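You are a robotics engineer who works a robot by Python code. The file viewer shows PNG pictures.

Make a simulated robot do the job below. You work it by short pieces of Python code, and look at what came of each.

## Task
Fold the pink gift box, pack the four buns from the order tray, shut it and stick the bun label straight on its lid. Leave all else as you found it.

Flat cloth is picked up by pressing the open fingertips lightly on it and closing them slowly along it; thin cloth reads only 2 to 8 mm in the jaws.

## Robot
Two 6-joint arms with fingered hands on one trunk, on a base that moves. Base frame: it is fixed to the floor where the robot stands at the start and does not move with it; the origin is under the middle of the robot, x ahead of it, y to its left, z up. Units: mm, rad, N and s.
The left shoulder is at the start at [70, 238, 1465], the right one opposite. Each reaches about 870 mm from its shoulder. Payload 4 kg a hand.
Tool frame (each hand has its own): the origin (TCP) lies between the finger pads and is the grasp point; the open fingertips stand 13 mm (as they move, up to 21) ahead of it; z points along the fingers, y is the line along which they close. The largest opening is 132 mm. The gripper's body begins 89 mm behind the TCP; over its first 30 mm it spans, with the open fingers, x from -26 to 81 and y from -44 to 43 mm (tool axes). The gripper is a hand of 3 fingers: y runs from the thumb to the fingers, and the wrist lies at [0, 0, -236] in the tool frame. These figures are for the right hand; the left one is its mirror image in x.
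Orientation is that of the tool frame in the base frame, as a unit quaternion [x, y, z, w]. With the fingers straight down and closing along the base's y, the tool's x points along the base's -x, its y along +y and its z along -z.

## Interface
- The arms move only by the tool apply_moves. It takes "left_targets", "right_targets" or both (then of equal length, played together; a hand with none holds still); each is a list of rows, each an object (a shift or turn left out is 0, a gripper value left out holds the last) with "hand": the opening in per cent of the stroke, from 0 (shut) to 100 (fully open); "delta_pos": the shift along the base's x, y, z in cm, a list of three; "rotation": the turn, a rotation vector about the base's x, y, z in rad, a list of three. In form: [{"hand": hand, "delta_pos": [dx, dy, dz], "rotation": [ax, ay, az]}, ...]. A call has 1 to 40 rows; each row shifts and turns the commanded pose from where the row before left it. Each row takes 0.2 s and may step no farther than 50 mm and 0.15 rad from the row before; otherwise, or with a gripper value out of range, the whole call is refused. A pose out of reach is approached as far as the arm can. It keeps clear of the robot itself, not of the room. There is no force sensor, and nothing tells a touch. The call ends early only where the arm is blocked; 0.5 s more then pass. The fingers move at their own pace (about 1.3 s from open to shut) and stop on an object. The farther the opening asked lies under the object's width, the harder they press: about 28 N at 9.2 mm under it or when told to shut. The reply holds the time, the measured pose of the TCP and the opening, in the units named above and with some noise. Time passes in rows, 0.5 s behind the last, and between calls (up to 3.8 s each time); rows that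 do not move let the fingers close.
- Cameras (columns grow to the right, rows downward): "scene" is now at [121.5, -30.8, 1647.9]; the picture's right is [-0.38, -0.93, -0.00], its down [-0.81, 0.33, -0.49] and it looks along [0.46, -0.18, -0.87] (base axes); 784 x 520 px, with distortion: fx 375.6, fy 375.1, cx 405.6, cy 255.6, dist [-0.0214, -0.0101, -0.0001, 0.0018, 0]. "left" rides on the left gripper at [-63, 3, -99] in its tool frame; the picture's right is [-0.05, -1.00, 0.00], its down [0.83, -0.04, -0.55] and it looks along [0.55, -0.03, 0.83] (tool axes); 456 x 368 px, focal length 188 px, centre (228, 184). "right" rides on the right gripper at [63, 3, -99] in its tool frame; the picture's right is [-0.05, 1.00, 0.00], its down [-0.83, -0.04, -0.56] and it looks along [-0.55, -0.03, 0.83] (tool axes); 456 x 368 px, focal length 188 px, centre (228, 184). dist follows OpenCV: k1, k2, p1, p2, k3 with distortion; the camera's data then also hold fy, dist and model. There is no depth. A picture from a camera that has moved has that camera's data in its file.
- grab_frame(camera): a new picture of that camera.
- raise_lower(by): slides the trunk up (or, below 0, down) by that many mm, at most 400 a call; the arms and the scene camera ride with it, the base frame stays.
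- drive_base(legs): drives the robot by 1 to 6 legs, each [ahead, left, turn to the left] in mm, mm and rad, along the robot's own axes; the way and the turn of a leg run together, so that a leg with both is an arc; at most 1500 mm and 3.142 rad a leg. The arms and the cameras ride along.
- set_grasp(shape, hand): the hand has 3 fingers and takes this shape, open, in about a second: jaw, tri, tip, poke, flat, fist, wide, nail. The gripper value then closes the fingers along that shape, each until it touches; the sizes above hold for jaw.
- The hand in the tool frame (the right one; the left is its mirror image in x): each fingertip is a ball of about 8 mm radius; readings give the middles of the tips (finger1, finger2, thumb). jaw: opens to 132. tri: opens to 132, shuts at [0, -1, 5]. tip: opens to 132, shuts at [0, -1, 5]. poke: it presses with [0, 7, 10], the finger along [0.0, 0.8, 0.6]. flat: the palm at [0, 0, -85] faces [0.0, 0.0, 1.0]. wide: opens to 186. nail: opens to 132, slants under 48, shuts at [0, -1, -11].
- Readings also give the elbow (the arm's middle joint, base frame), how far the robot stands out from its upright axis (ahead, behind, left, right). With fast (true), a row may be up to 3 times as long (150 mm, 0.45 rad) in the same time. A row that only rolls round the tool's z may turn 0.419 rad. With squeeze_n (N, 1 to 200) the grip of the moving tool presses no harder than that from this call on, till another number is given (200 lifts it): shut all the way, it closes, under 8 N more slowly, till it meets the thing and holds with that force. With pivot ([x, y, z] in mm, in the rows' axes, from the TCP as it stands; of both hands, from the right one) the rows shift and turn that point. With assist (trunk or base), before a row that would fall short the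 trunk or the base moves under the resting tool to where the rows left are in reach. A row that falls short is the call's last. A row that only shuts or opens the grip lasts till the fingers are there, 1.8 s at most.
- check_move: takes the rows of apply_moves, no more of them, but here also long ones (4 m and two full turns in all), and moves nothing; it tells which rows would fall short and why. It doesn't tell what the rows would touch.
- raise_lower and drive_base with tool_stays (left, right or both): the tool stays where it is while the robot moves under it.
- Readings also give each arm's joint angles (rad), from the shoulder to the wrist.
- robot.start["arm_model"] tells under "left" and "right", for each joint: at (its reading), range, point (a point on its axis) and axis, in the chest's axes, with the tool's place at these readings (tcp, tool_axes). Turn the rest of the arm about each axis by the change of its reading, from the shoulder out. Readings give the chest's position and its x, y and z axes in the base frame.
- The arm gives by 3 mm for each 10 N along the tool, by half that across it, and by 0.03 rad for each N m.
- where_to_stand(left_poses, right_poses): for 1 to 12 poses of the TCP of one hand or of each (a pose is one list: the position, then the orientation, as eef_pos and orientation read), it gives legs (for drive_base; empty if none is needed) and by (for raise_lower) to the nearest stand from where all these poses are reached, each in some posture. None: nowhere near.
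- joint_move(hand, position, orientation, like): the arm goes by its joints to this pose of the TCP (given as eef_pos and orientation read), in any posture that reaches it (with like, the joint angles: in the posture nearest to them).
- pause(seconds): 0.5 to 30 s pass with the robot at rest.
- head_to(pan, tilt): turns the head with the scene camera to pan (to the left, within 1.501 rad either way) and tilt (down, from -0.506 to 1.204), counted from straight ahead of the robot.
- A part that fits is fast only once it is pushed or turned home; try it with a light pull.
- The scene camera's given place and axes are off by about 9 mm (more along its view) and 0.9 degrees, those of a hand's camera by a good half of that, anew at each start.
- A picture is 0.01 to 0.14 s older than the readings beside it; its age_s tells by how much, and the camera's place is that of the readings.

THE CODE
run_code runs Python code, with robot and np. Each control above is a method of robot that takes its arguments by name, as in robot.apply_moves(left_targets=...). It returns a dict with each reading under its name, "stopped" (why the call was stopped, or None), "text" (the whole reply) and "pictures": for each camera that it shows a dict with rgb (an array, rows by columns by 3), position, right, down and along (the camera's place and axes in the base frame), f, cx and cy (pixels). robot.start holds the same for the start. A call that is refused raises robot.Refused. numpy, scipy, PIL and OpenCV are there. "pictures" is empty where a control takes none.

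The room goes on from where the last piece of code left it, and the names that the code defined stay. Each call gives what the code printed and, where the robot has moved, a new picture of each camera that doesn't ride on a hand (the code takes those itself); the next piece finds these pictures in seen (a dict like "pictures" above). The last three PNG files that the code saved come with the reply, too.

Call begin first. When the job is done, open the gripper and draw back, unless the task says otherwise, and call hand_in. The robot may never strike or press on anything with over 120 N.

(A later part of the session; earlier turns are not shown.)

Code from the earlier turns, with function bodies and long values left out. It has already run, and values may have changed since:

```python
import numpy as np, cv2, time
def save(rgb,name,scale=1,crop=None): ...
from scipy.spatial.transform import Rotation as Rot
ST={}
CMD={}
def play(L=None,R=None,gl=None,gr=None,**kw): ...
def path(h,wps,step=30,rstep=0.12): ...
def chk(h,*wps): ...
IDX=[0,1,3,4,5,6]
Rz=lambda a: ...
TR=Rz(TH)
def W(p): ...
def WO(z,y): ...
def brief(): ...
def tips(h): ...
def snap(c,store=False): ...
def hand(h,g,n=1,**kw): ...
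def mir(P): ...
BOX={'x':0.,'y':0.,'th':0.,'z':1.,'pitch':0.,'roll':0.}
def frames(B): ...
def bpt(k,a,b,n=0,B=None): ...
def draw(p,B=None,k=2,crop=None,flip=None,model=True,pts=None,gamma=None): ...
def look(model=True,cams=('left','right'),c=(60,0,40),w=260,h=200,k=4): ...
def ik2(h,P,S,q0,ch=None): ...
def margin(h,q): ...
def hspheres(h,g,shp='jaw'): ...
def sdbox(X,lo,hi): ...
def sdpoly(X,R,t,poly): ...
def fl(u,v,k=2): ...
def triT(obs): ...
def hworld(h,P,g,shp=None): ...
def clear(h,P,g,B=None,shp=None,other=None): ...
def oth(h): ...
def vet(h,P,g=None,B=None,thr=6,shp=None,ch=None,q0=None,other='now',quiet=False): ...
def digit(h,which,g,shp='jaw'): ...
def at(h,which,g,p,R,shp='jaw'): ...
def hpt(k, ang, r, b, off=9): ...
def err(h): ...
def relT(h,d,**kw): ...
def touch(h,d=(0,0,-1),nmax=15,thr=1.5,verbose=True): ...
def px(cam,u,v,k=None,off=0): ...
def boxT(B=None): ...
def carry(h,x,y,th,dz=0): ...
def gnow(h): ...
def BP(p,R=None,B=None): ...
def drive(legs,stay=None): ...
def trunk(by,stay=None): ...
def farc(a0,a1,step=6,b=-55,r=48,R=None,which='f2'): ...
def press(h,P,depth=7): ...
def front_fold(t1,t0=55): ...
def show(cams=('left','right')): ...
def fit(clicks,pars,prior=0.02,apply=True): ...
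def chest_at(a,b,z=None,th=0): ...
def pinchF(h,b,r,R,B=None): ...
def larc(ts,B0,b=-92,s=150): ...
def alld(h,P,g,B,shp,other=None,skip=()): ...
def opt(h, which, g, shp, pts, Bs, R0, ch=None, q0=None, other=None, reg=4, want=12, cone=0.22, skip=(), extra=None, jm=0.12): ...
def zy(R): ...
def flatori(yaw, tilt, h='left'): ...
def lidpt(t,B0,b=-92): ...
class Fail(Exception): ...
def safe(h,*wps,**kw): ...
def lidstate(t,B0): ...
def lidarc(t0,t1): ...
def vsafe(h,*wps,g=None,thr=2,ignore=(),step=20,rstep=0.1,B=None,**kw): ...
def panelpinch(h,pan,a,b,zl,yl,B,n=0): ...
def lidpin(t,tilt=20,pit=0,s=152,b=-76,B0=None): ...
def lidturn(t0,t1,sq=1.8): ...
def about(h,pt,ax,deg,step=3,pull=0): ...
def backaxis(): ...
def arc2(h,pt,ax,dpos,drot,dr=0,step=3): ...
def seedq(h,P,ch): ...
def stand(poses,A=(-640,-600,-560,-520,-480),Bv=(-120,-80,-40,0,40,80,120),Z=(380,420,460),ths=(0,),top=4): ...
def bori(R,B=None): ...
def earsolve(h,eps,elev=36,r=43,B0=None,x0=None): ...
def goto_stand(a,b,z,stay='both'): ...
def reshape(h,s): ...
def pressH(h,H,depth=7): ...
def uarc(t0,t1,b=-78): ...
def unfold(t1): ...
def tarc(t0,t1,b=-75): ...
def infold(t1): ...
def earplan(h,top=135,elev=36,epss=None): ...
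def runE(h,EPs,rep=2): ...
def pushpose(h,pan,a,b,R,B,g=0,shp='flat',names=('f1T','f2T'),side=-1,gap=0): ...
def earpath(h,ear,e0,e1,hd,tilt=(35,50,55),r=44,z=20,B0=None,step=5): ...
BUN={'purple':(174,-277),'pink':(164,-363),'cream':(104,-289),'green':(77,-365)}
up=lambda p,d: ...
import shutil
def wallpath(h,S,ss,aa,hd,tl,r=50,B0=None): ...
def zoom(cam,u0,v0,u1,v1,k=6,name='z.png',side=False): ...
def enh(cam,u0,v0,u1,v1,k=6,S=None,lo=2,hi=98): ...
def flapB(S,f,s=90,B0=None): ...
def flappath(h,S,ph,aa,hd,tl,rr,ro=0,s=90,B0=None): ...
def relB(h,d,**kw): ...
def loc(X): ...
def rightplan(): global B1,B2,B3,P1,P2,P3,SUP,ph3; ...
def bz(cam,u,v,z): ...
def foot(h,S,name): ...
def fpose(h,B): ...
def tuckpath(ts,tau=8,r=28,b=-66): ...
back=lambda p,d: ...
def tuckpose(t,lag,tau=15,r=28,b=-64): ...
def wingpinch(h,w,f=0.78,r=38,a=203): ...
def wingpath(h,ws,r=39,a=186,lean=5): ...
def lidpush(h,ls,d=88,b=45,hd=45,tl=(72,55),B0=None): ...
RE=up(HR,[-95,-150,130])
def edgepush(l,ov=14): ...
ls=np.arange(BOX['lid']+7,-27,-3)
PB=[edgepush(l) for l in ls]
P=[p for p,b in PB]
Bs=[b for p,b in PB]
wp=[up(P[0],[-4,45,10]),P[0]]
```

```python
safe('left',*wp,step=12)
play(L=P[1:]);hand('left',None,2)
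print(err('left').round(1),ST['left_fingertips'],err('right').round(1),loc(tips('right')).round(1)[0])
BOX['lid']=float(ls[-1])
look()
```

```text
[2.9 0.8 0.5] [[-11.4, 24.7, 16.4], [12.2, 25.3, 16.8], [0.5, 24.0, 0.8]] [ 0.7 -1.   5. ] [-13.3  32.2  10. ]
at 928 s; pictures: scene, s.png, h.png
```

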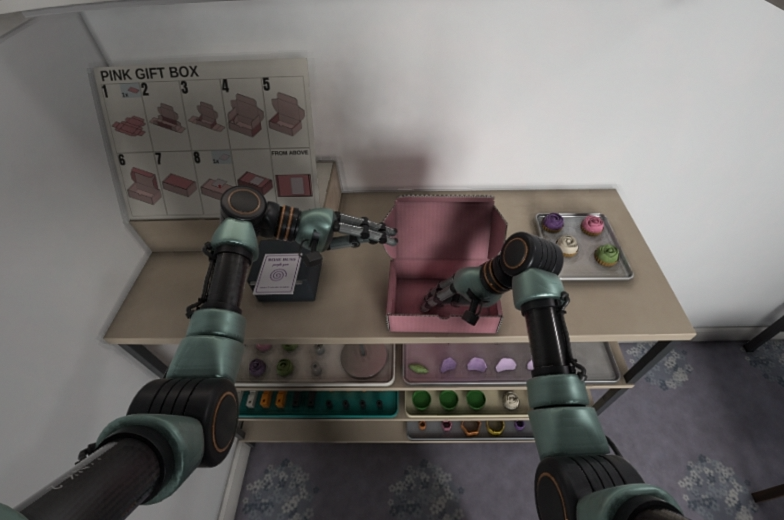

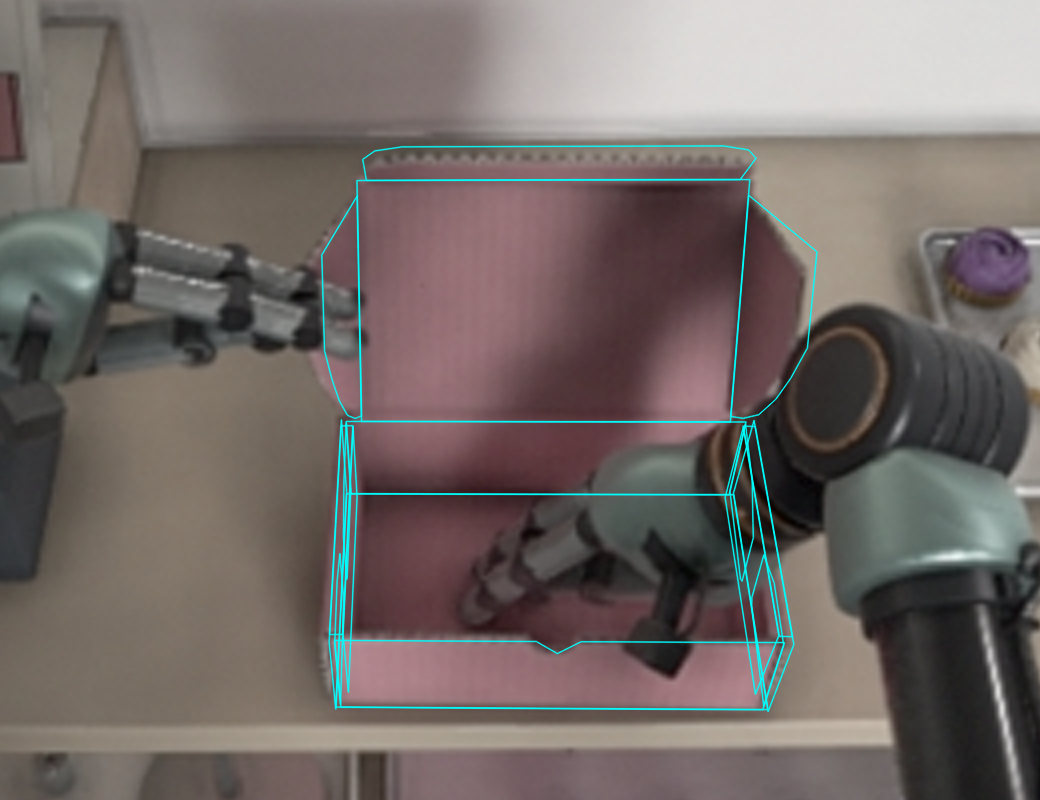

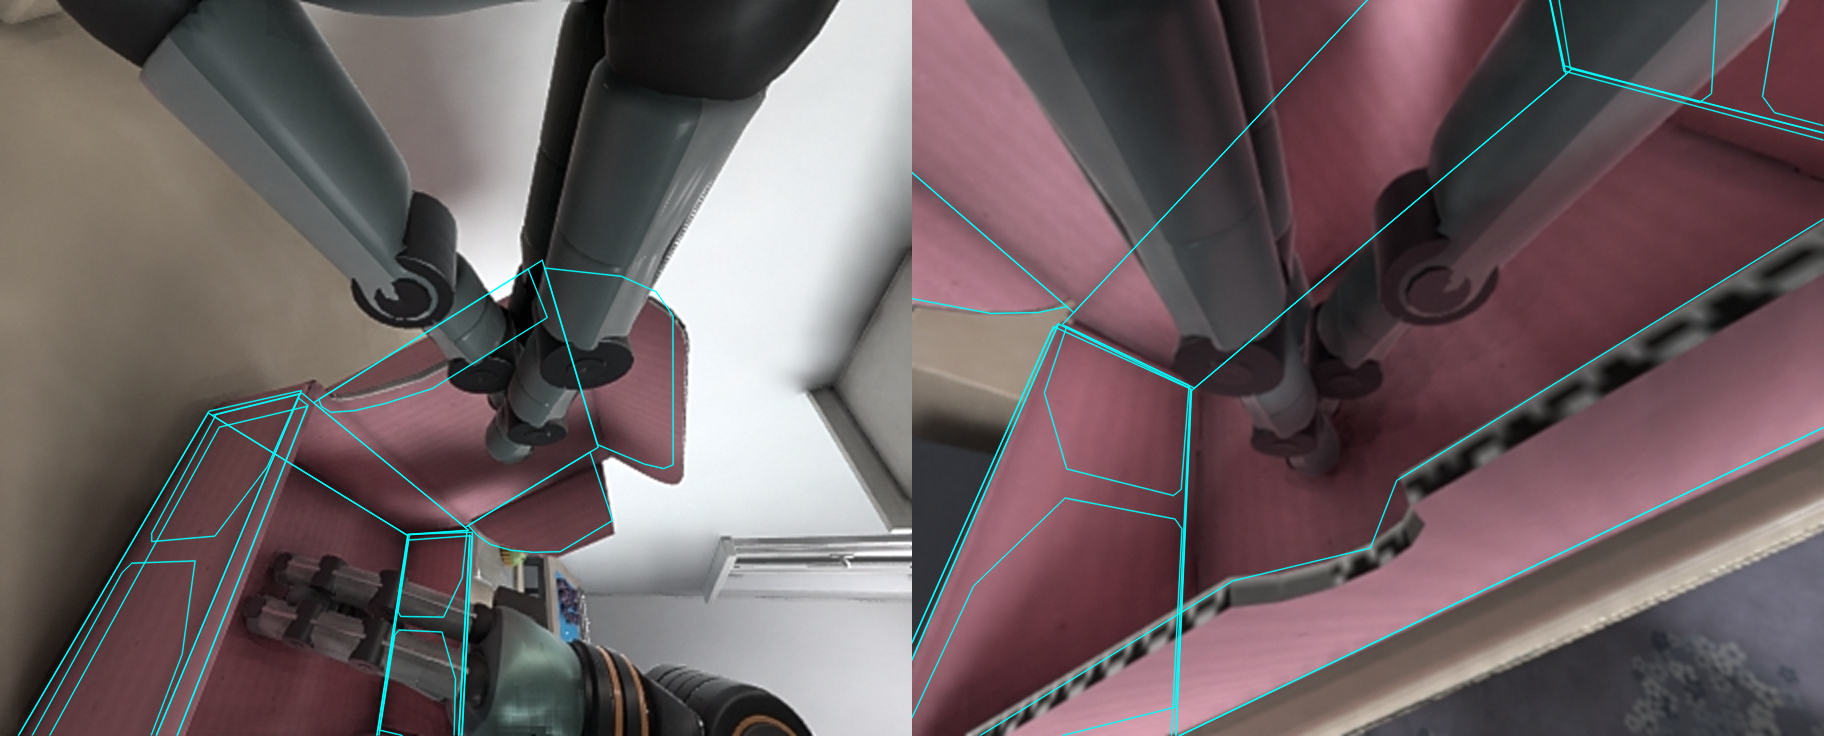

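```python
BOX['wL']=73.8
play(L=[edgepush(l)[0] for l in(-29,-32,-34)]);hand('left',None,1)
print(err('left').round(1),err('right').round(1),loc(tips('right')).round(1)[0])
play(L=[edgepush(l)[0] for l in(-30,-25,-20,-15,-10,-5,0,4)])
relB('left',[-5,50,10],step=15)
BOX['lid']=-12
look()
```

```text
[2.7 0.8 1.5] [2.3 0.1 4.1] [-11.   33.8  10. ]
at 933 s; pictures: scene, s.png, h.png
```

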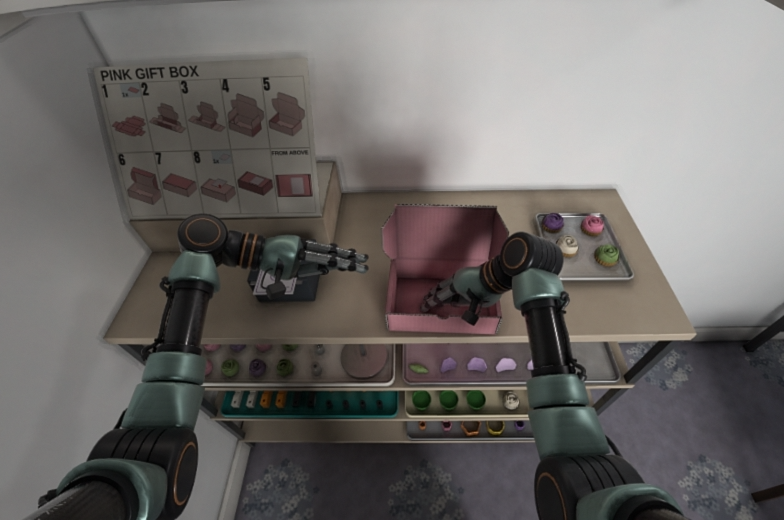

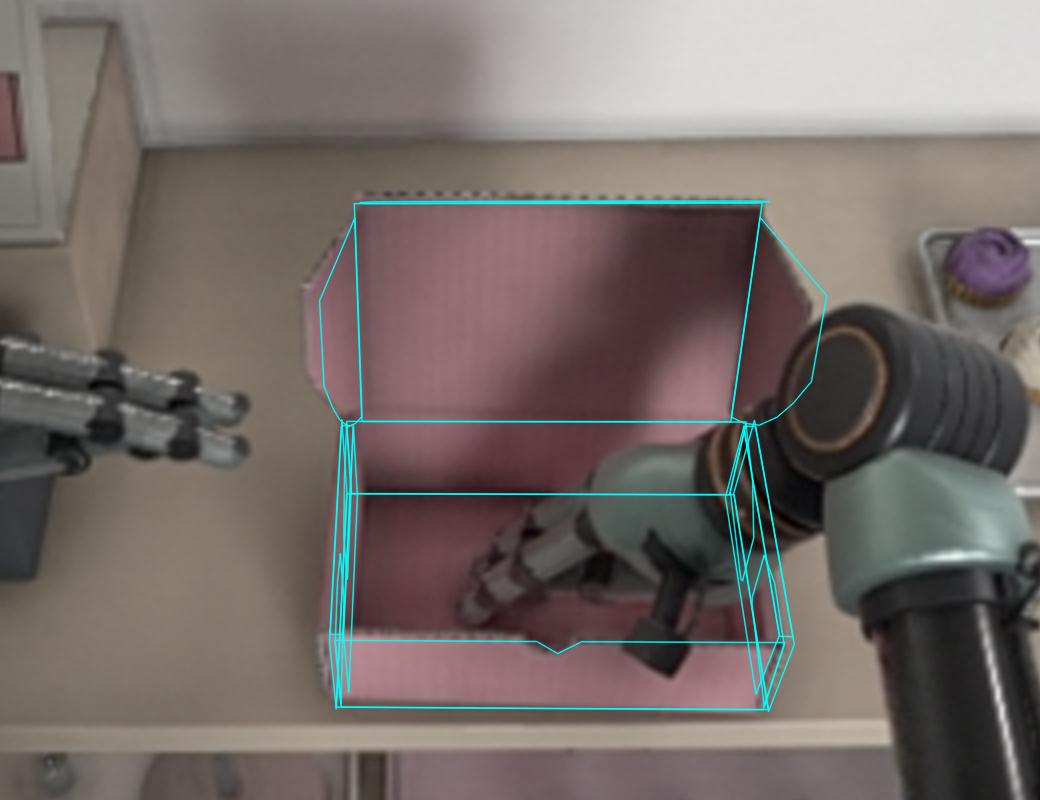

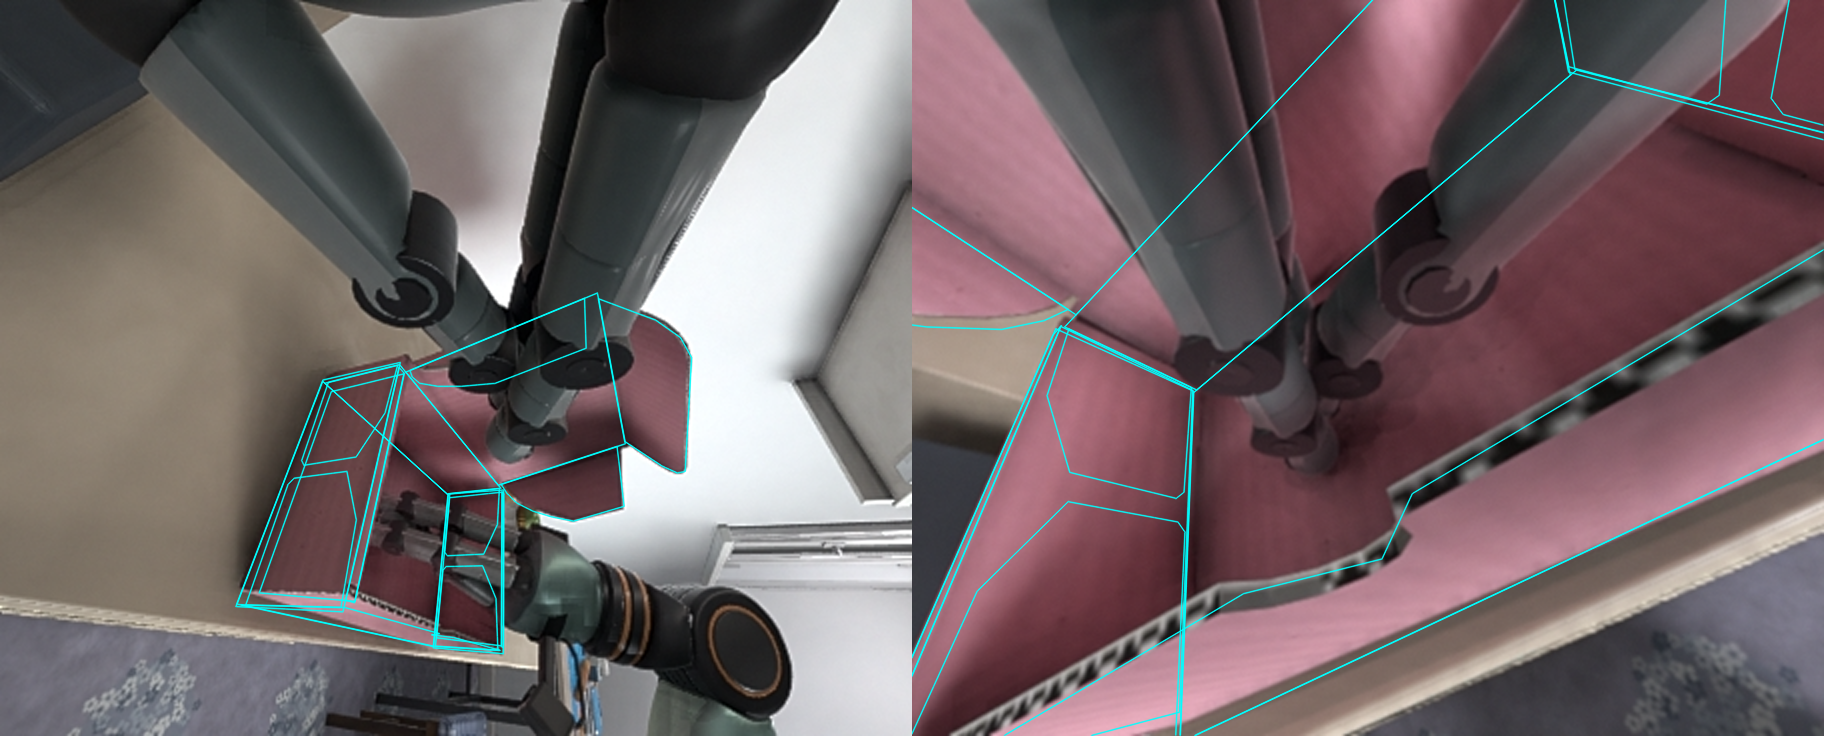

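```python
relT('right',[0,0,9],step=2);hand('right',None,1)
c0=CMD['right']
vsafe('right',up(c0,[-8,-3,8]),up(c0,[-22,-15,35]),up(c0,[-40,-45,100]),RE,thr=4,ignore=('table','base'),step=20)
look()
```

```text
right n 14 ikerr 0.2 margin [1.3  0.03 0.45 1.73 0.1  1.84] dq 0.1 qend [ 0.15  0.54  2.06  1.14 -1.74 -0.79] {}
at 939 s; pictures: scene, s.png, h.png
```

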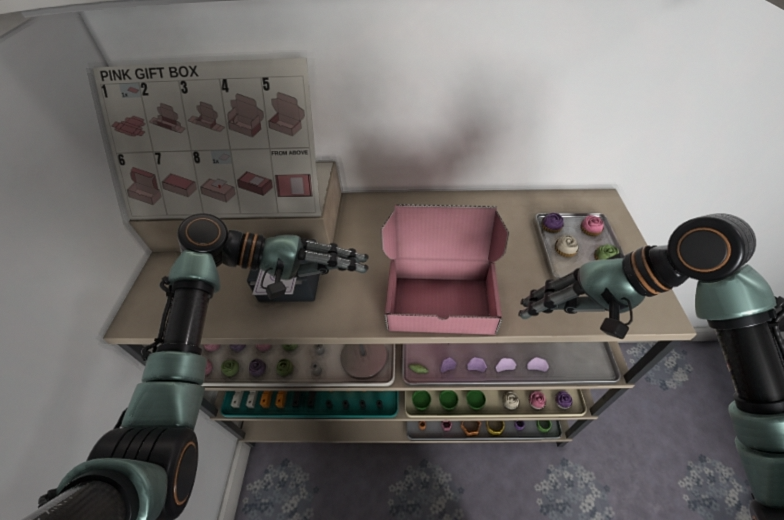

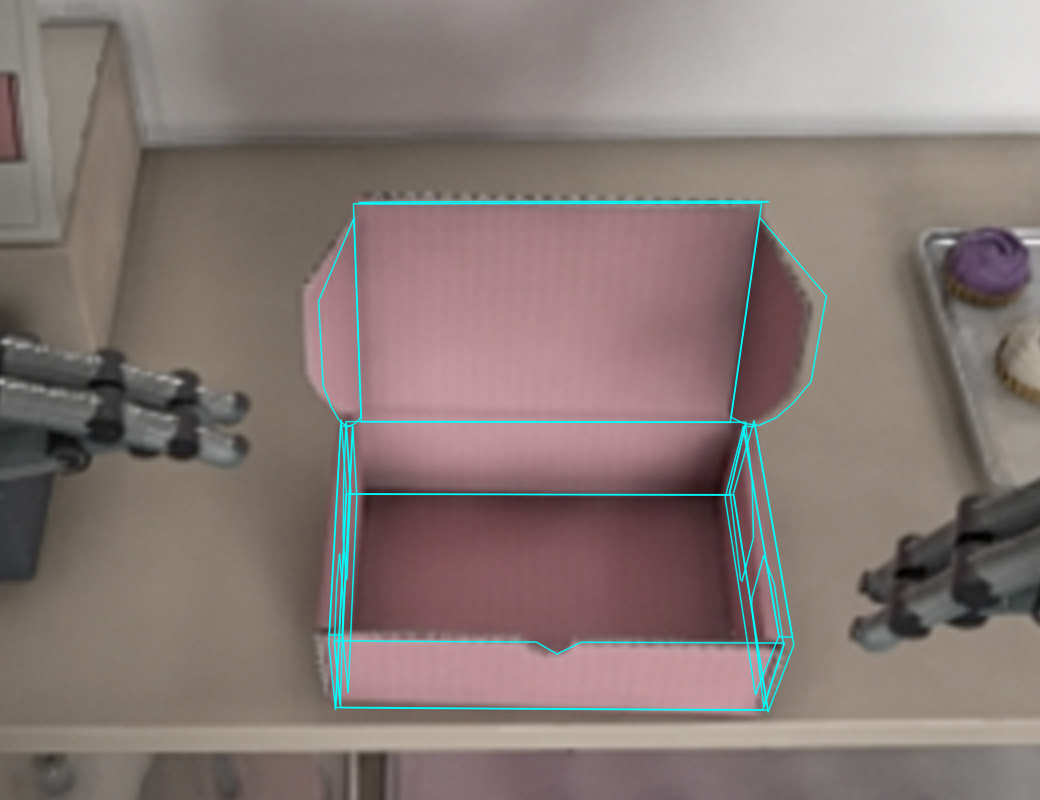

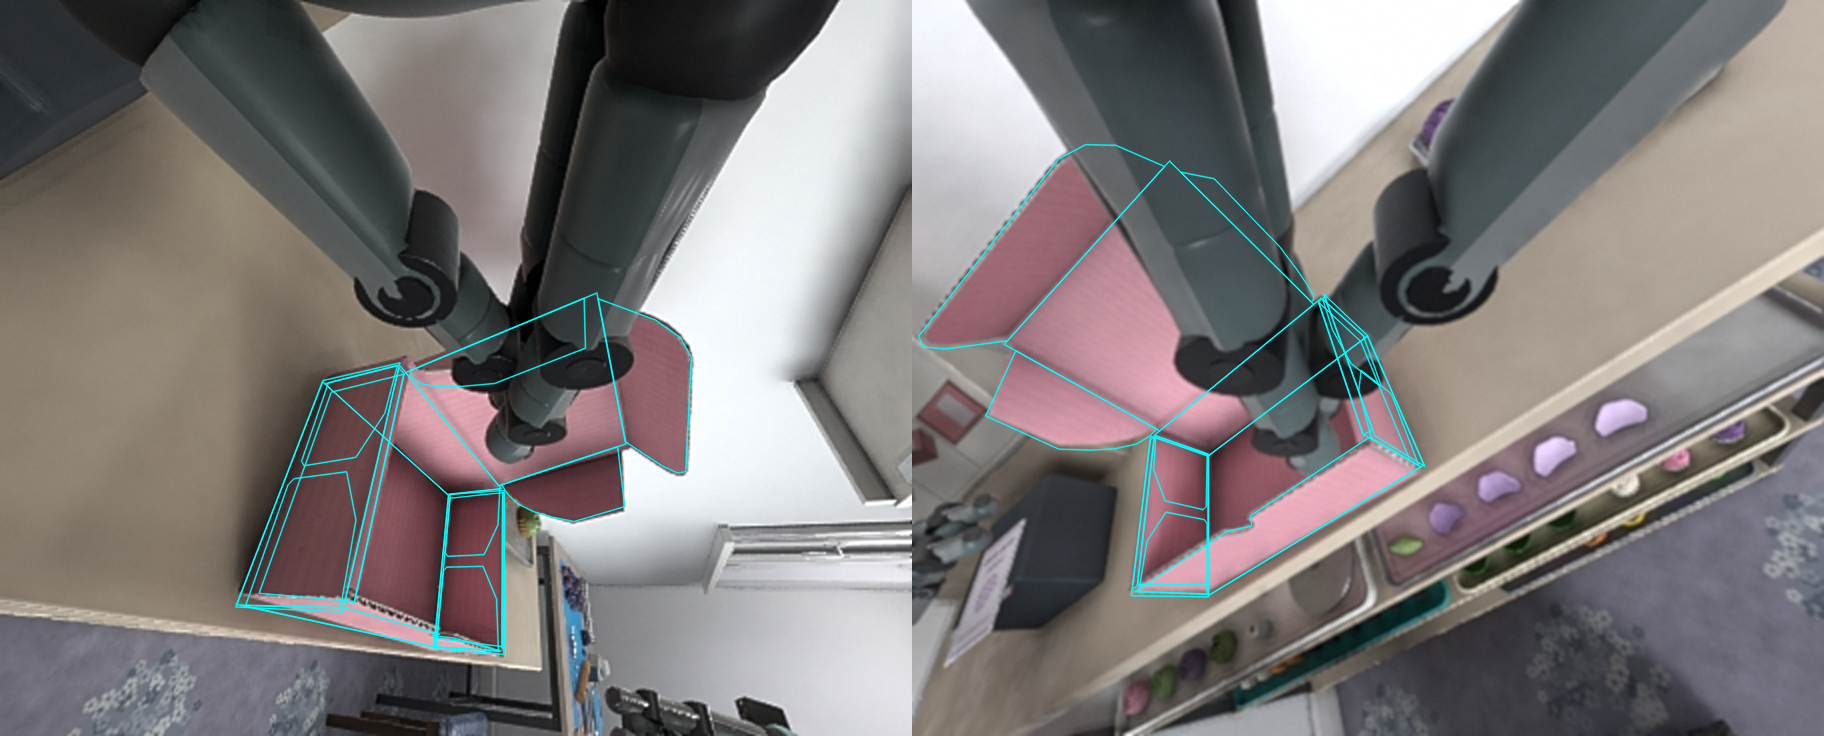

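```python
fit([('scene','lid',246.5,92.5,355,203),('scene','lid',246.5,-92.5,763,210),('scene','base',-64,102.7,330,699),('scene','base',-64,-102.7,761,713),('scene','F',-123,100.3,326,633),('scene','F',-123,-100.3,780,646),('scene','wL',224,142,305,287),('scene','wR',224,-142,810,308),
 ('left','lid',246.5,-92.5,626,444),('left','wR',224,-142,624,508),('left','base',-64,102.7,241,595),('right','lid',246.5,92.5,1004,343),('right','wL',224,142,985,414)],['x','y','th','lid','wL','wR'])
shutil.copy('s.png','folded_open.png')
for g in(35,42,50):
    S,N=hspheres('right',g,'jaw');print(g,[(n,tuple(np.round(s).astype(int).tolist())) for n,s in zip(N,S) if n[:2] in('f1','th')])
S,N=hspheres('right',42,'jaw');print([(n,tuple(np.round(s).astype(int).tolist())) for n,s in zip(N,S) if n[:2] not in('f1','th','f2')])
```

```text
{'x': -31.9, 'y': -7.0, 'th': -2.2, 'lid': -11.6, 'wL': 66.7, 'wR': 71.4} res [0.8 1.3 0.5 0.4 0.6 0.6 1.8 1.2 0.8 0.8 3.1 1.  0.6]
35 [('f1P', (12, 31, -91, 10)), ('f1P', (12, 36, -82, 10)), ('f1P', (12, 41, -73, 10)), ('f1P', (12, 45, -63, 10)), ('f1P', (12, 50, -54, 10)), ('f1M', (12, 55, -45, 9)), ('f1M', (12, 53, -36, 9)), ('f1M', (12, 51, -28, 9)), ('f1M', (12, 49, -19, 9)), ('f1D', (12, 48, -10, 8)), ('f1D', (12, 42, -5, 8)), ('f1D', (12, 37, 0, 8)), ('f1T', (12, 32, 5, 8)), ('thP', (0, -31, -87, 10)), ('thP', (0, -36, -78, 10)), ('thP', (0, -40, -70, 10)), ('thP', (0, -44, -61, 10)), ('thP', (0, -49, -53, 10)), ('thM', (0, -54, -44, 9)), ('thM', (0, -50, -36, 9)), ('thM', (0, -46, -28, 9)), ('thM', (0, -42, -20, 9)), ('thD', (0, -38, -12, 8)), ('thD', (0, -36, -7, 8)), ('thD', (0, -34, -2, 8)), ('thT', (0, -32, 4, 8))]
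42 [('f1P', (12, 31, -91, 10)), ('f1P', (12, 36, -82, 10)), ('f1P', (12, 42, -73, 10)), ('f1P', (12, 47, -64, 10)), ('f1P', (12, 52, -55, 10)), ('f1M', (12, 58, -46, 9)), ('f1M', (12, 56, -38, 9)), ('f1M', (12, 55, -29, 9)), ('f1M', (12, 53, -20, 9)), ('f1D', (12, 51, -12, 8)), ('f1D', (12, 46, -6, 8)), ('f1D', (12, 41, -1, 8)), ('f1T', (12, 36, 5, 8)), ('thP', (0, -31, -87, 10)), ('thP', (0, -36, -79, 10)), ('thP', (0, -41, -70, 10)), ('thP', (0, -46, -62, 10)), ('thP', (0, -50, -54, 10)), ('thM', (0, -55, -45, 9)), ('thM', (0, -52, -37, 9)), ('thM', (0, -48, -29, 9)), ('thM', (0, -45, -21, 9)), ('thD', (0, -42, -13, 8)), ('thD', (0, -40, -7, 8)), ('thD', (0, -38, -2, 8)), ('thT', (0, -36, 4, 8))]
50 [('f1P', (12, 31, -91, 10)), ('f1P', (12, 37, -82, 10)), ('f1P', (12, 42, -74, 10)), ('f1P', (12, 48, -65, 10)), ('f1P', (12, 54, -56, 10)), ('f1M', (12, 60, -47, 9)), ('f1M', (12, 58, -39, 9)), ('f1M', (12, 57, -30, 9)), ('f1M', (12, 56, -21, 9)), ('f1D', (12, 55, -12, 8)), ('f1D', (12, 50, -7, 8)), ('f1D', (12, 46, -1, 8)), ('f1T', (12, 41, 5, 8)), ('thP', (0, -31, -87, 10)), ('thP', (0, -36, -79, 10)), ('thP', (0, -41, -71, 10)), ('thP', (0, -46, -63, 10)), ('thP', (0, -51, -55, 10)), ('thM', (0, -57, -46, 9)), ('thM', (0, -54, -38, 9)), ('thM', (0, -51, -30, 9)), ('thM', (0, -48, -22, 9)), ('thD', (0, -46, -13, 8)), ('thD', (0, -44, -7, 8)), ('thD', (0, -43, -2, 8)), ('thT', (0, -41, 4, 8))]
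[('palm', (0, -17, -112, 28)), ('palm', (0, 0, -112, 28)), ('palm', (0, 17, -112, 28)), ('wrist', (0, 0, -135, 30)), ('wrist', (0, 0, -155, 30)), ('wrist', (0, 0, -175, 30)), ('wrist', (0, 0, -200, 30)), ('wj', (0, 0, -236, 45)), ('cam', (68, 3, -103, 18)), ('cam', (45, 0, -125, 10))]
at 939 s; pictures: folded_open.png
```

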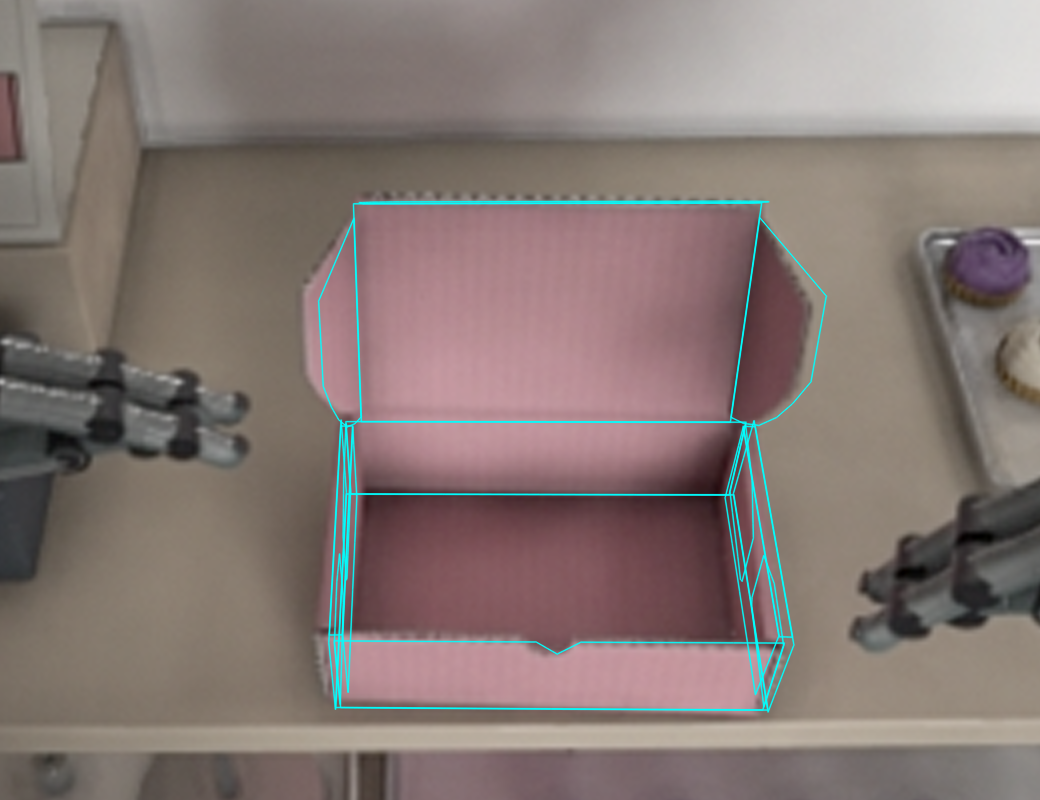

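```python
def gori(psi,tx,ty=0):
    # right hand grip: fingers down, closing along b (fingers at +b); tx leans the wrist toward the robot, ty toward the right; psi turns the whole about the vertical
    return TR*Rz(np.radians(psi))*Rot.from_euler('x',ty,degrees=True)*Rot.from_euler('y',-tx,degrees=True)*TR.inv()*WO([0,0,-1],[0,1,0])
R=TR.inv()*gori(0,20,10);print(R.apply([0,0,1]).round(2),R.apply([0,1,0]).round(2))
for tx,ty,psi in((20,0,0),(30,0,0),(20,12,0),(25,0,25)):
    picks=[('right',(W([a,b,22]),gori(0,tx,ty))) for a,b in BUN.values()]
    places=[('right',(W(BP([a,b,z])),gori(psi,tx,ty))) for a,b,z in((28,30,22),(-26,30,22),(-26,30,100))]
    kw=dict(A=(-590,-550,-515),Bv=(-40,0,40,80),Z=(380,420,460,500),top=2)
    print(tx,ty,psi,'both',stand(picks+places,**kw),'place',stand(places,**kw),'pick',stand(picks,**kw))
```

```text
[ 0.34  0.16 -0.93] [-0.    0.98  0.17]
20 0 0 both [(-0.43, -590, -40, 420, 0), (-0.44, -550, 80, 460, 0)] place [(-0.52, -590, 80, 500, 0), (-0.58, -590, 80, 460, 0)] pick [(0.53, -515, 40, 460, 0), (0.51, -515, 0, 460, 0)]
30 0 0 both [(-0.15, -590, 40, 460, 0), (-0.44, -590, -40, 500, 0)] place [(-0.63, -590, 80, 500, 0), (-0.72, -590, 80, 460, 0)] pick [(0.7, -515, 40, 460, 0), (0.66, -515, 80, 460, 0)]
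20 12 0 both [(-0.19, -550, -40, 500, 0), (-0.23, -590, 0, 380, 0)] place [(-0.32, -590, 80, 500, 0), (-0.37, -590, 80, 460, 0)] pick [(0.52, -515, 0, 460, 0), (0.52, -515, -40, 460, 0)]
25 0 25 both [(-0.19, -590, -40, 460, 0), (-0.2, -590, 40, 420, 0)] place [(-0.36, -590, 80, 500, 0), (-0.42, -590, 80, 460, 0)] pick [(0.61, -515, 40, 460, 0), (0.6, -515, 0, 500, 0)]
at 939 s; pictures: none, as the robot has not moved
```

```python
for st in((-560,80,480),(-560,140,480),(-600,200,480)):
  ch=chest_at(*st)
  for tx,ty,psi in((20,0,0),(10,0,0),(0,0,0),(10,15,0),(15,10,20),(0,20,0)):
    out=[]
    for a,b,z in((28,30,22),(-26,30,100),(-26,-30,22)):
        Pp=(W(BP([a,b,z])),gori(psi,tx,ty));q=seedq('right',Pp,ch);q,e,_=ik2('right',*Pp,q,ch);m=margin('right',q)[IDX]
        out.append((round(float(m.min()),2),int(m.argmin()),round(e)))
    print(st,(tx,ty,psi),out,q[IDX].round(2))
```

```text
(-560, 80, 480) (20, 0, 0) [(-0.34, 1, 0), (-0.6, 1, 0), (-0.28, 1, 0)] [ 0.04 -0.44  1.8  -0.42 -1.47 -1.67]
(-560, 80, 480) (10, 0, 0) [(-0.26, 1, 0), (-0.48, 1, 0), (-0.23, 1, 0)] [ 0.18 -0.39  1.68 -0.39 -1.68 -1.61]
(-560, 80, 480) (0, 0, 0) [(-0.15, 1, 0), (-0.35, 1, 0), (-0.17, 1, 0)] [ 0.32 -0.33  1.52 -0.32 -1.84 -1.55]
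(-560, 80, 480) (10, 15, 0) [(-0.13, 1, 0), (-0.28, 1, 0), (-0.04, 1, 0)] [ 0.17 -0.19  1.71  0.07 -1.71 -1.52]
(-560, 80, 480) (15, 10, 20) [(-0.14, 1, 0), (-0.3, 1, 0), (-0.05, 1, 0)] [ 0.17 -0.2   1.72  0.05 -1.7  -1.87]
(-560, 80, 480) (0, 20, 0) [(-0.0, 1, 0), (-0.13, 1, 0), (0.06, 1, 0)] [ 0.3  -0.11  1.55  0.26 -1.83 -1.47]
(-560, 140, 480) (20, 0, 0) [(-0.19, 1, 0), (-0.38, 1, 0), (-0.07, 1, 0)] [ 0.05 -0.23  1.85 -0.22 -1.55 -1.63]
(-560, 140, 480) (10, 0, 0) [(-0.13, 1, 0), (-0.29, 1, 0), (-0.05, 1, 0)] [ 0.18 -0.2   1.73 -0.2  -1.74 -1.6 ]
(-560, 140, 480) (0, 0, 0) [(-0.05, 1, 0), (-0.2, 1, 0), (-0.01, 1, 0)] [ 0.31 -0.17  1.57 -0.17 -1.88 -1.57]
(-560, 140, 480) (10, 15, 0) [(0.02, 1, 0), (-0.07, 1, 0), (0.16, 1, 0)] [ 0.18  0.    1.73  0.27 -1.72 -1.48]
(-560, 140, 480) (15, 10, 20) [(0.01, 1, 0), (-0.08, 1, 0), (0.15, 1, 0)] [ 0.17 -0.    1.74  0.25 -1.71 -1.84]
(-560, 140, 480) (0, 20, 0) [(0.12, 1, 0), (-0.04, 4, 0), (0.17, 4, 0)] [ 0.3   0.06  1.55  0.43 -1.84 -1.47]
(-600, 200, 480) (20, 0, 0) [(0.02, 1, 0), (-0.07, 1, 0), (0.15, 1, 0)] [ 0.17  0.    1.72  0.   -1.55 -1.57]
(-600, 200, 480) (10, 0, 0) [(0.08, 1, 0), (-0.02, 1, 0), (0.17, 1, 0)] [ 0.3   0.    1.58  0.   -1.71 -1.57]
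(-600, 200, 480) (0, 0, 0) [(0.15, 1, 0), (-0.03, 4, 0), (0.17, 4, 0)] [ 0.43  0.    1.4   0.   -1.84 -1.57]
(-600, 200, 480) (10, 15, 0) [(0.21, 1, 0), (0.11, 4, 0), (0.33, 1, 0)] [ 0.3   0.17  1.55  0.43 -1.67 -1.5 ]
(-600, 200, 480) (15, 10, 20) [(0.2, 1, 0), (0.12, 4, 0), (0.33, 1, 0)] [ 0.29  0.17  1.56  0.42 -1.66 -1.85]
(-600, 200, 480) (0, 20, 0) [(0.31, 1, 0), (0.02, 4, 0), (0.23, 4, 0)] [ 0.44  0.19  1.33  0.54 -1.78 -1.54]
at 939 s; pictures: none, as the robot has not moved
```

```python
V1=(W([10,-320,105]),gori(0,25))
vsafe('right',up(CMD['right'],[30,-60,20]),thr=15)
reshape('right','jaw');hand('right',100,squeeze_n=200)
vsafe('right',V1,thr=15)
hand('right',None,2)
BV=[snap('right')]
save(draw(BV[-1],k=3,model=False,pts=[[a,b,30] for a,b in BUN.values()]),'b1.png')
brief()
```

```text
right n 4 ikerr 0.0 margin [1.32 0.74 0.49 1.56 0.28 2.13] dq 0.05 qend [ 0.24  0.71  1.9   1.3  -1.7  -0.87] {}
right n 9 ikerr 0.0 margin [1.43 0.62 0.65 1.66 0.24 1.47] dq 0.1 qend [ 0.39  0.45  1.66  0.45 -1.61 -1.53] {}
l [-40.7 158.9 127.3] z [ 0.08 -0.91 -0.41] y [ 0.04 -0.41  0.91] w 0.0 err [ 2.6 -0.1 -0.5] 0.005 j [ 0.4   0.2   1.41  1.34 -1.63 -1.32]
r [   7.7 -319.7  104.7] z [ 0.42  0.   -0.91] y [-0.  1.  0.] w 132.0 err [-2.3  0.3 -0.3] 0.002 j [ 0.38  0.45  1.68  0.45 -1.61 -1.52]
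at 947 s; pictures: scene, b1.png
```

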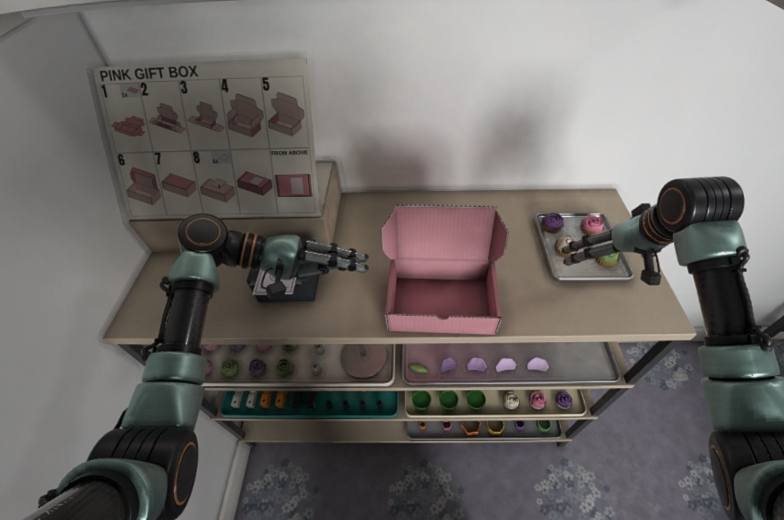

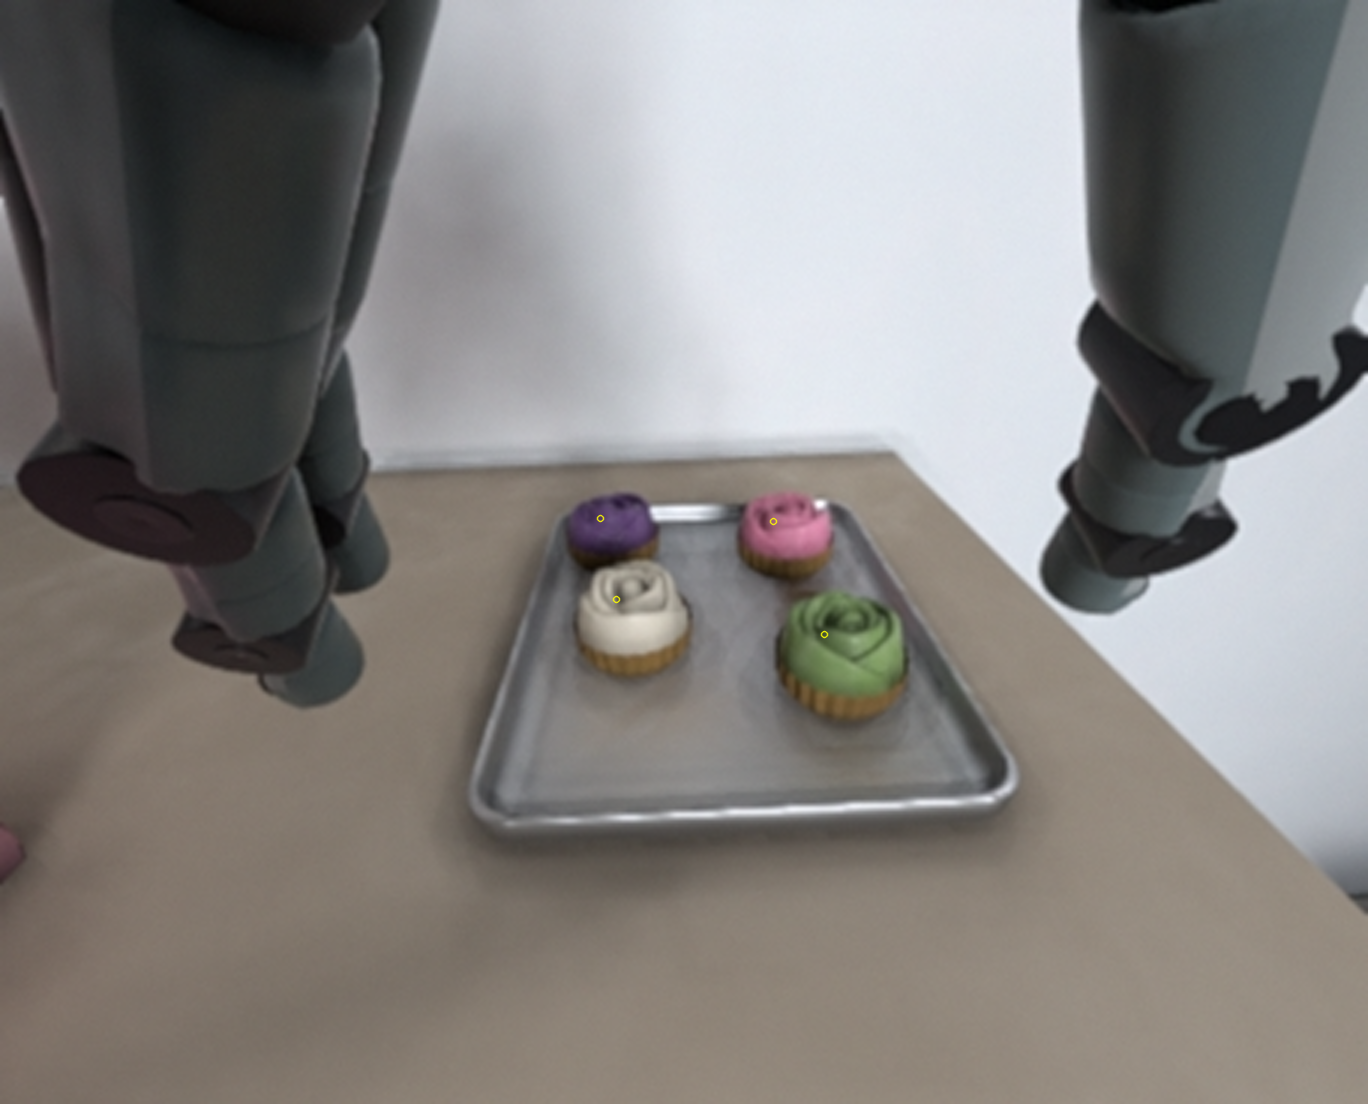

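```python
V2=(W([25,-345,70]),gori(0,52));V3=(W([110,-335,100]),gori(0,5))
vsafe('right',V2,thr=8);hand('right',None,2);BV.append(snap('right'))
print(chk('right',up(V2,[0,0,35]),V3))
vsafe('right',up(V2,[0,0,35]),V3,thr=8);hand('right',None,2);BV.append(snap('right'))
BV.append(snap('scene'))
for i in(1,2): save(draw(BV[i],k=3,model=False),f'b{i+1}.png')
```

```text
right n 5 ikerr 0.0 margin [1.21 0.65 0.78 2.36 0.54 1.5 ] dq 0.16 qend [ 0.06  0.57  1.71  0.49 -0.84 -1.46] {}
every row is in reach
right fingertips at the last pose, as now bent (base frame): [[590.0, -586.0, 944.0], [614.0, -588.0, 946.0], [589.0, -735.0, 946.0]]
right n 11 ikerr 33.0 margin [ 1.22  0.62 -0.1   2.34  0.42  1.19] dq 0.5 qend [ 1.28  0.25  0.25  0.09 -1.38 -1.81] {}
at 953 s; pictures: scene, b2.png, b3.png
```

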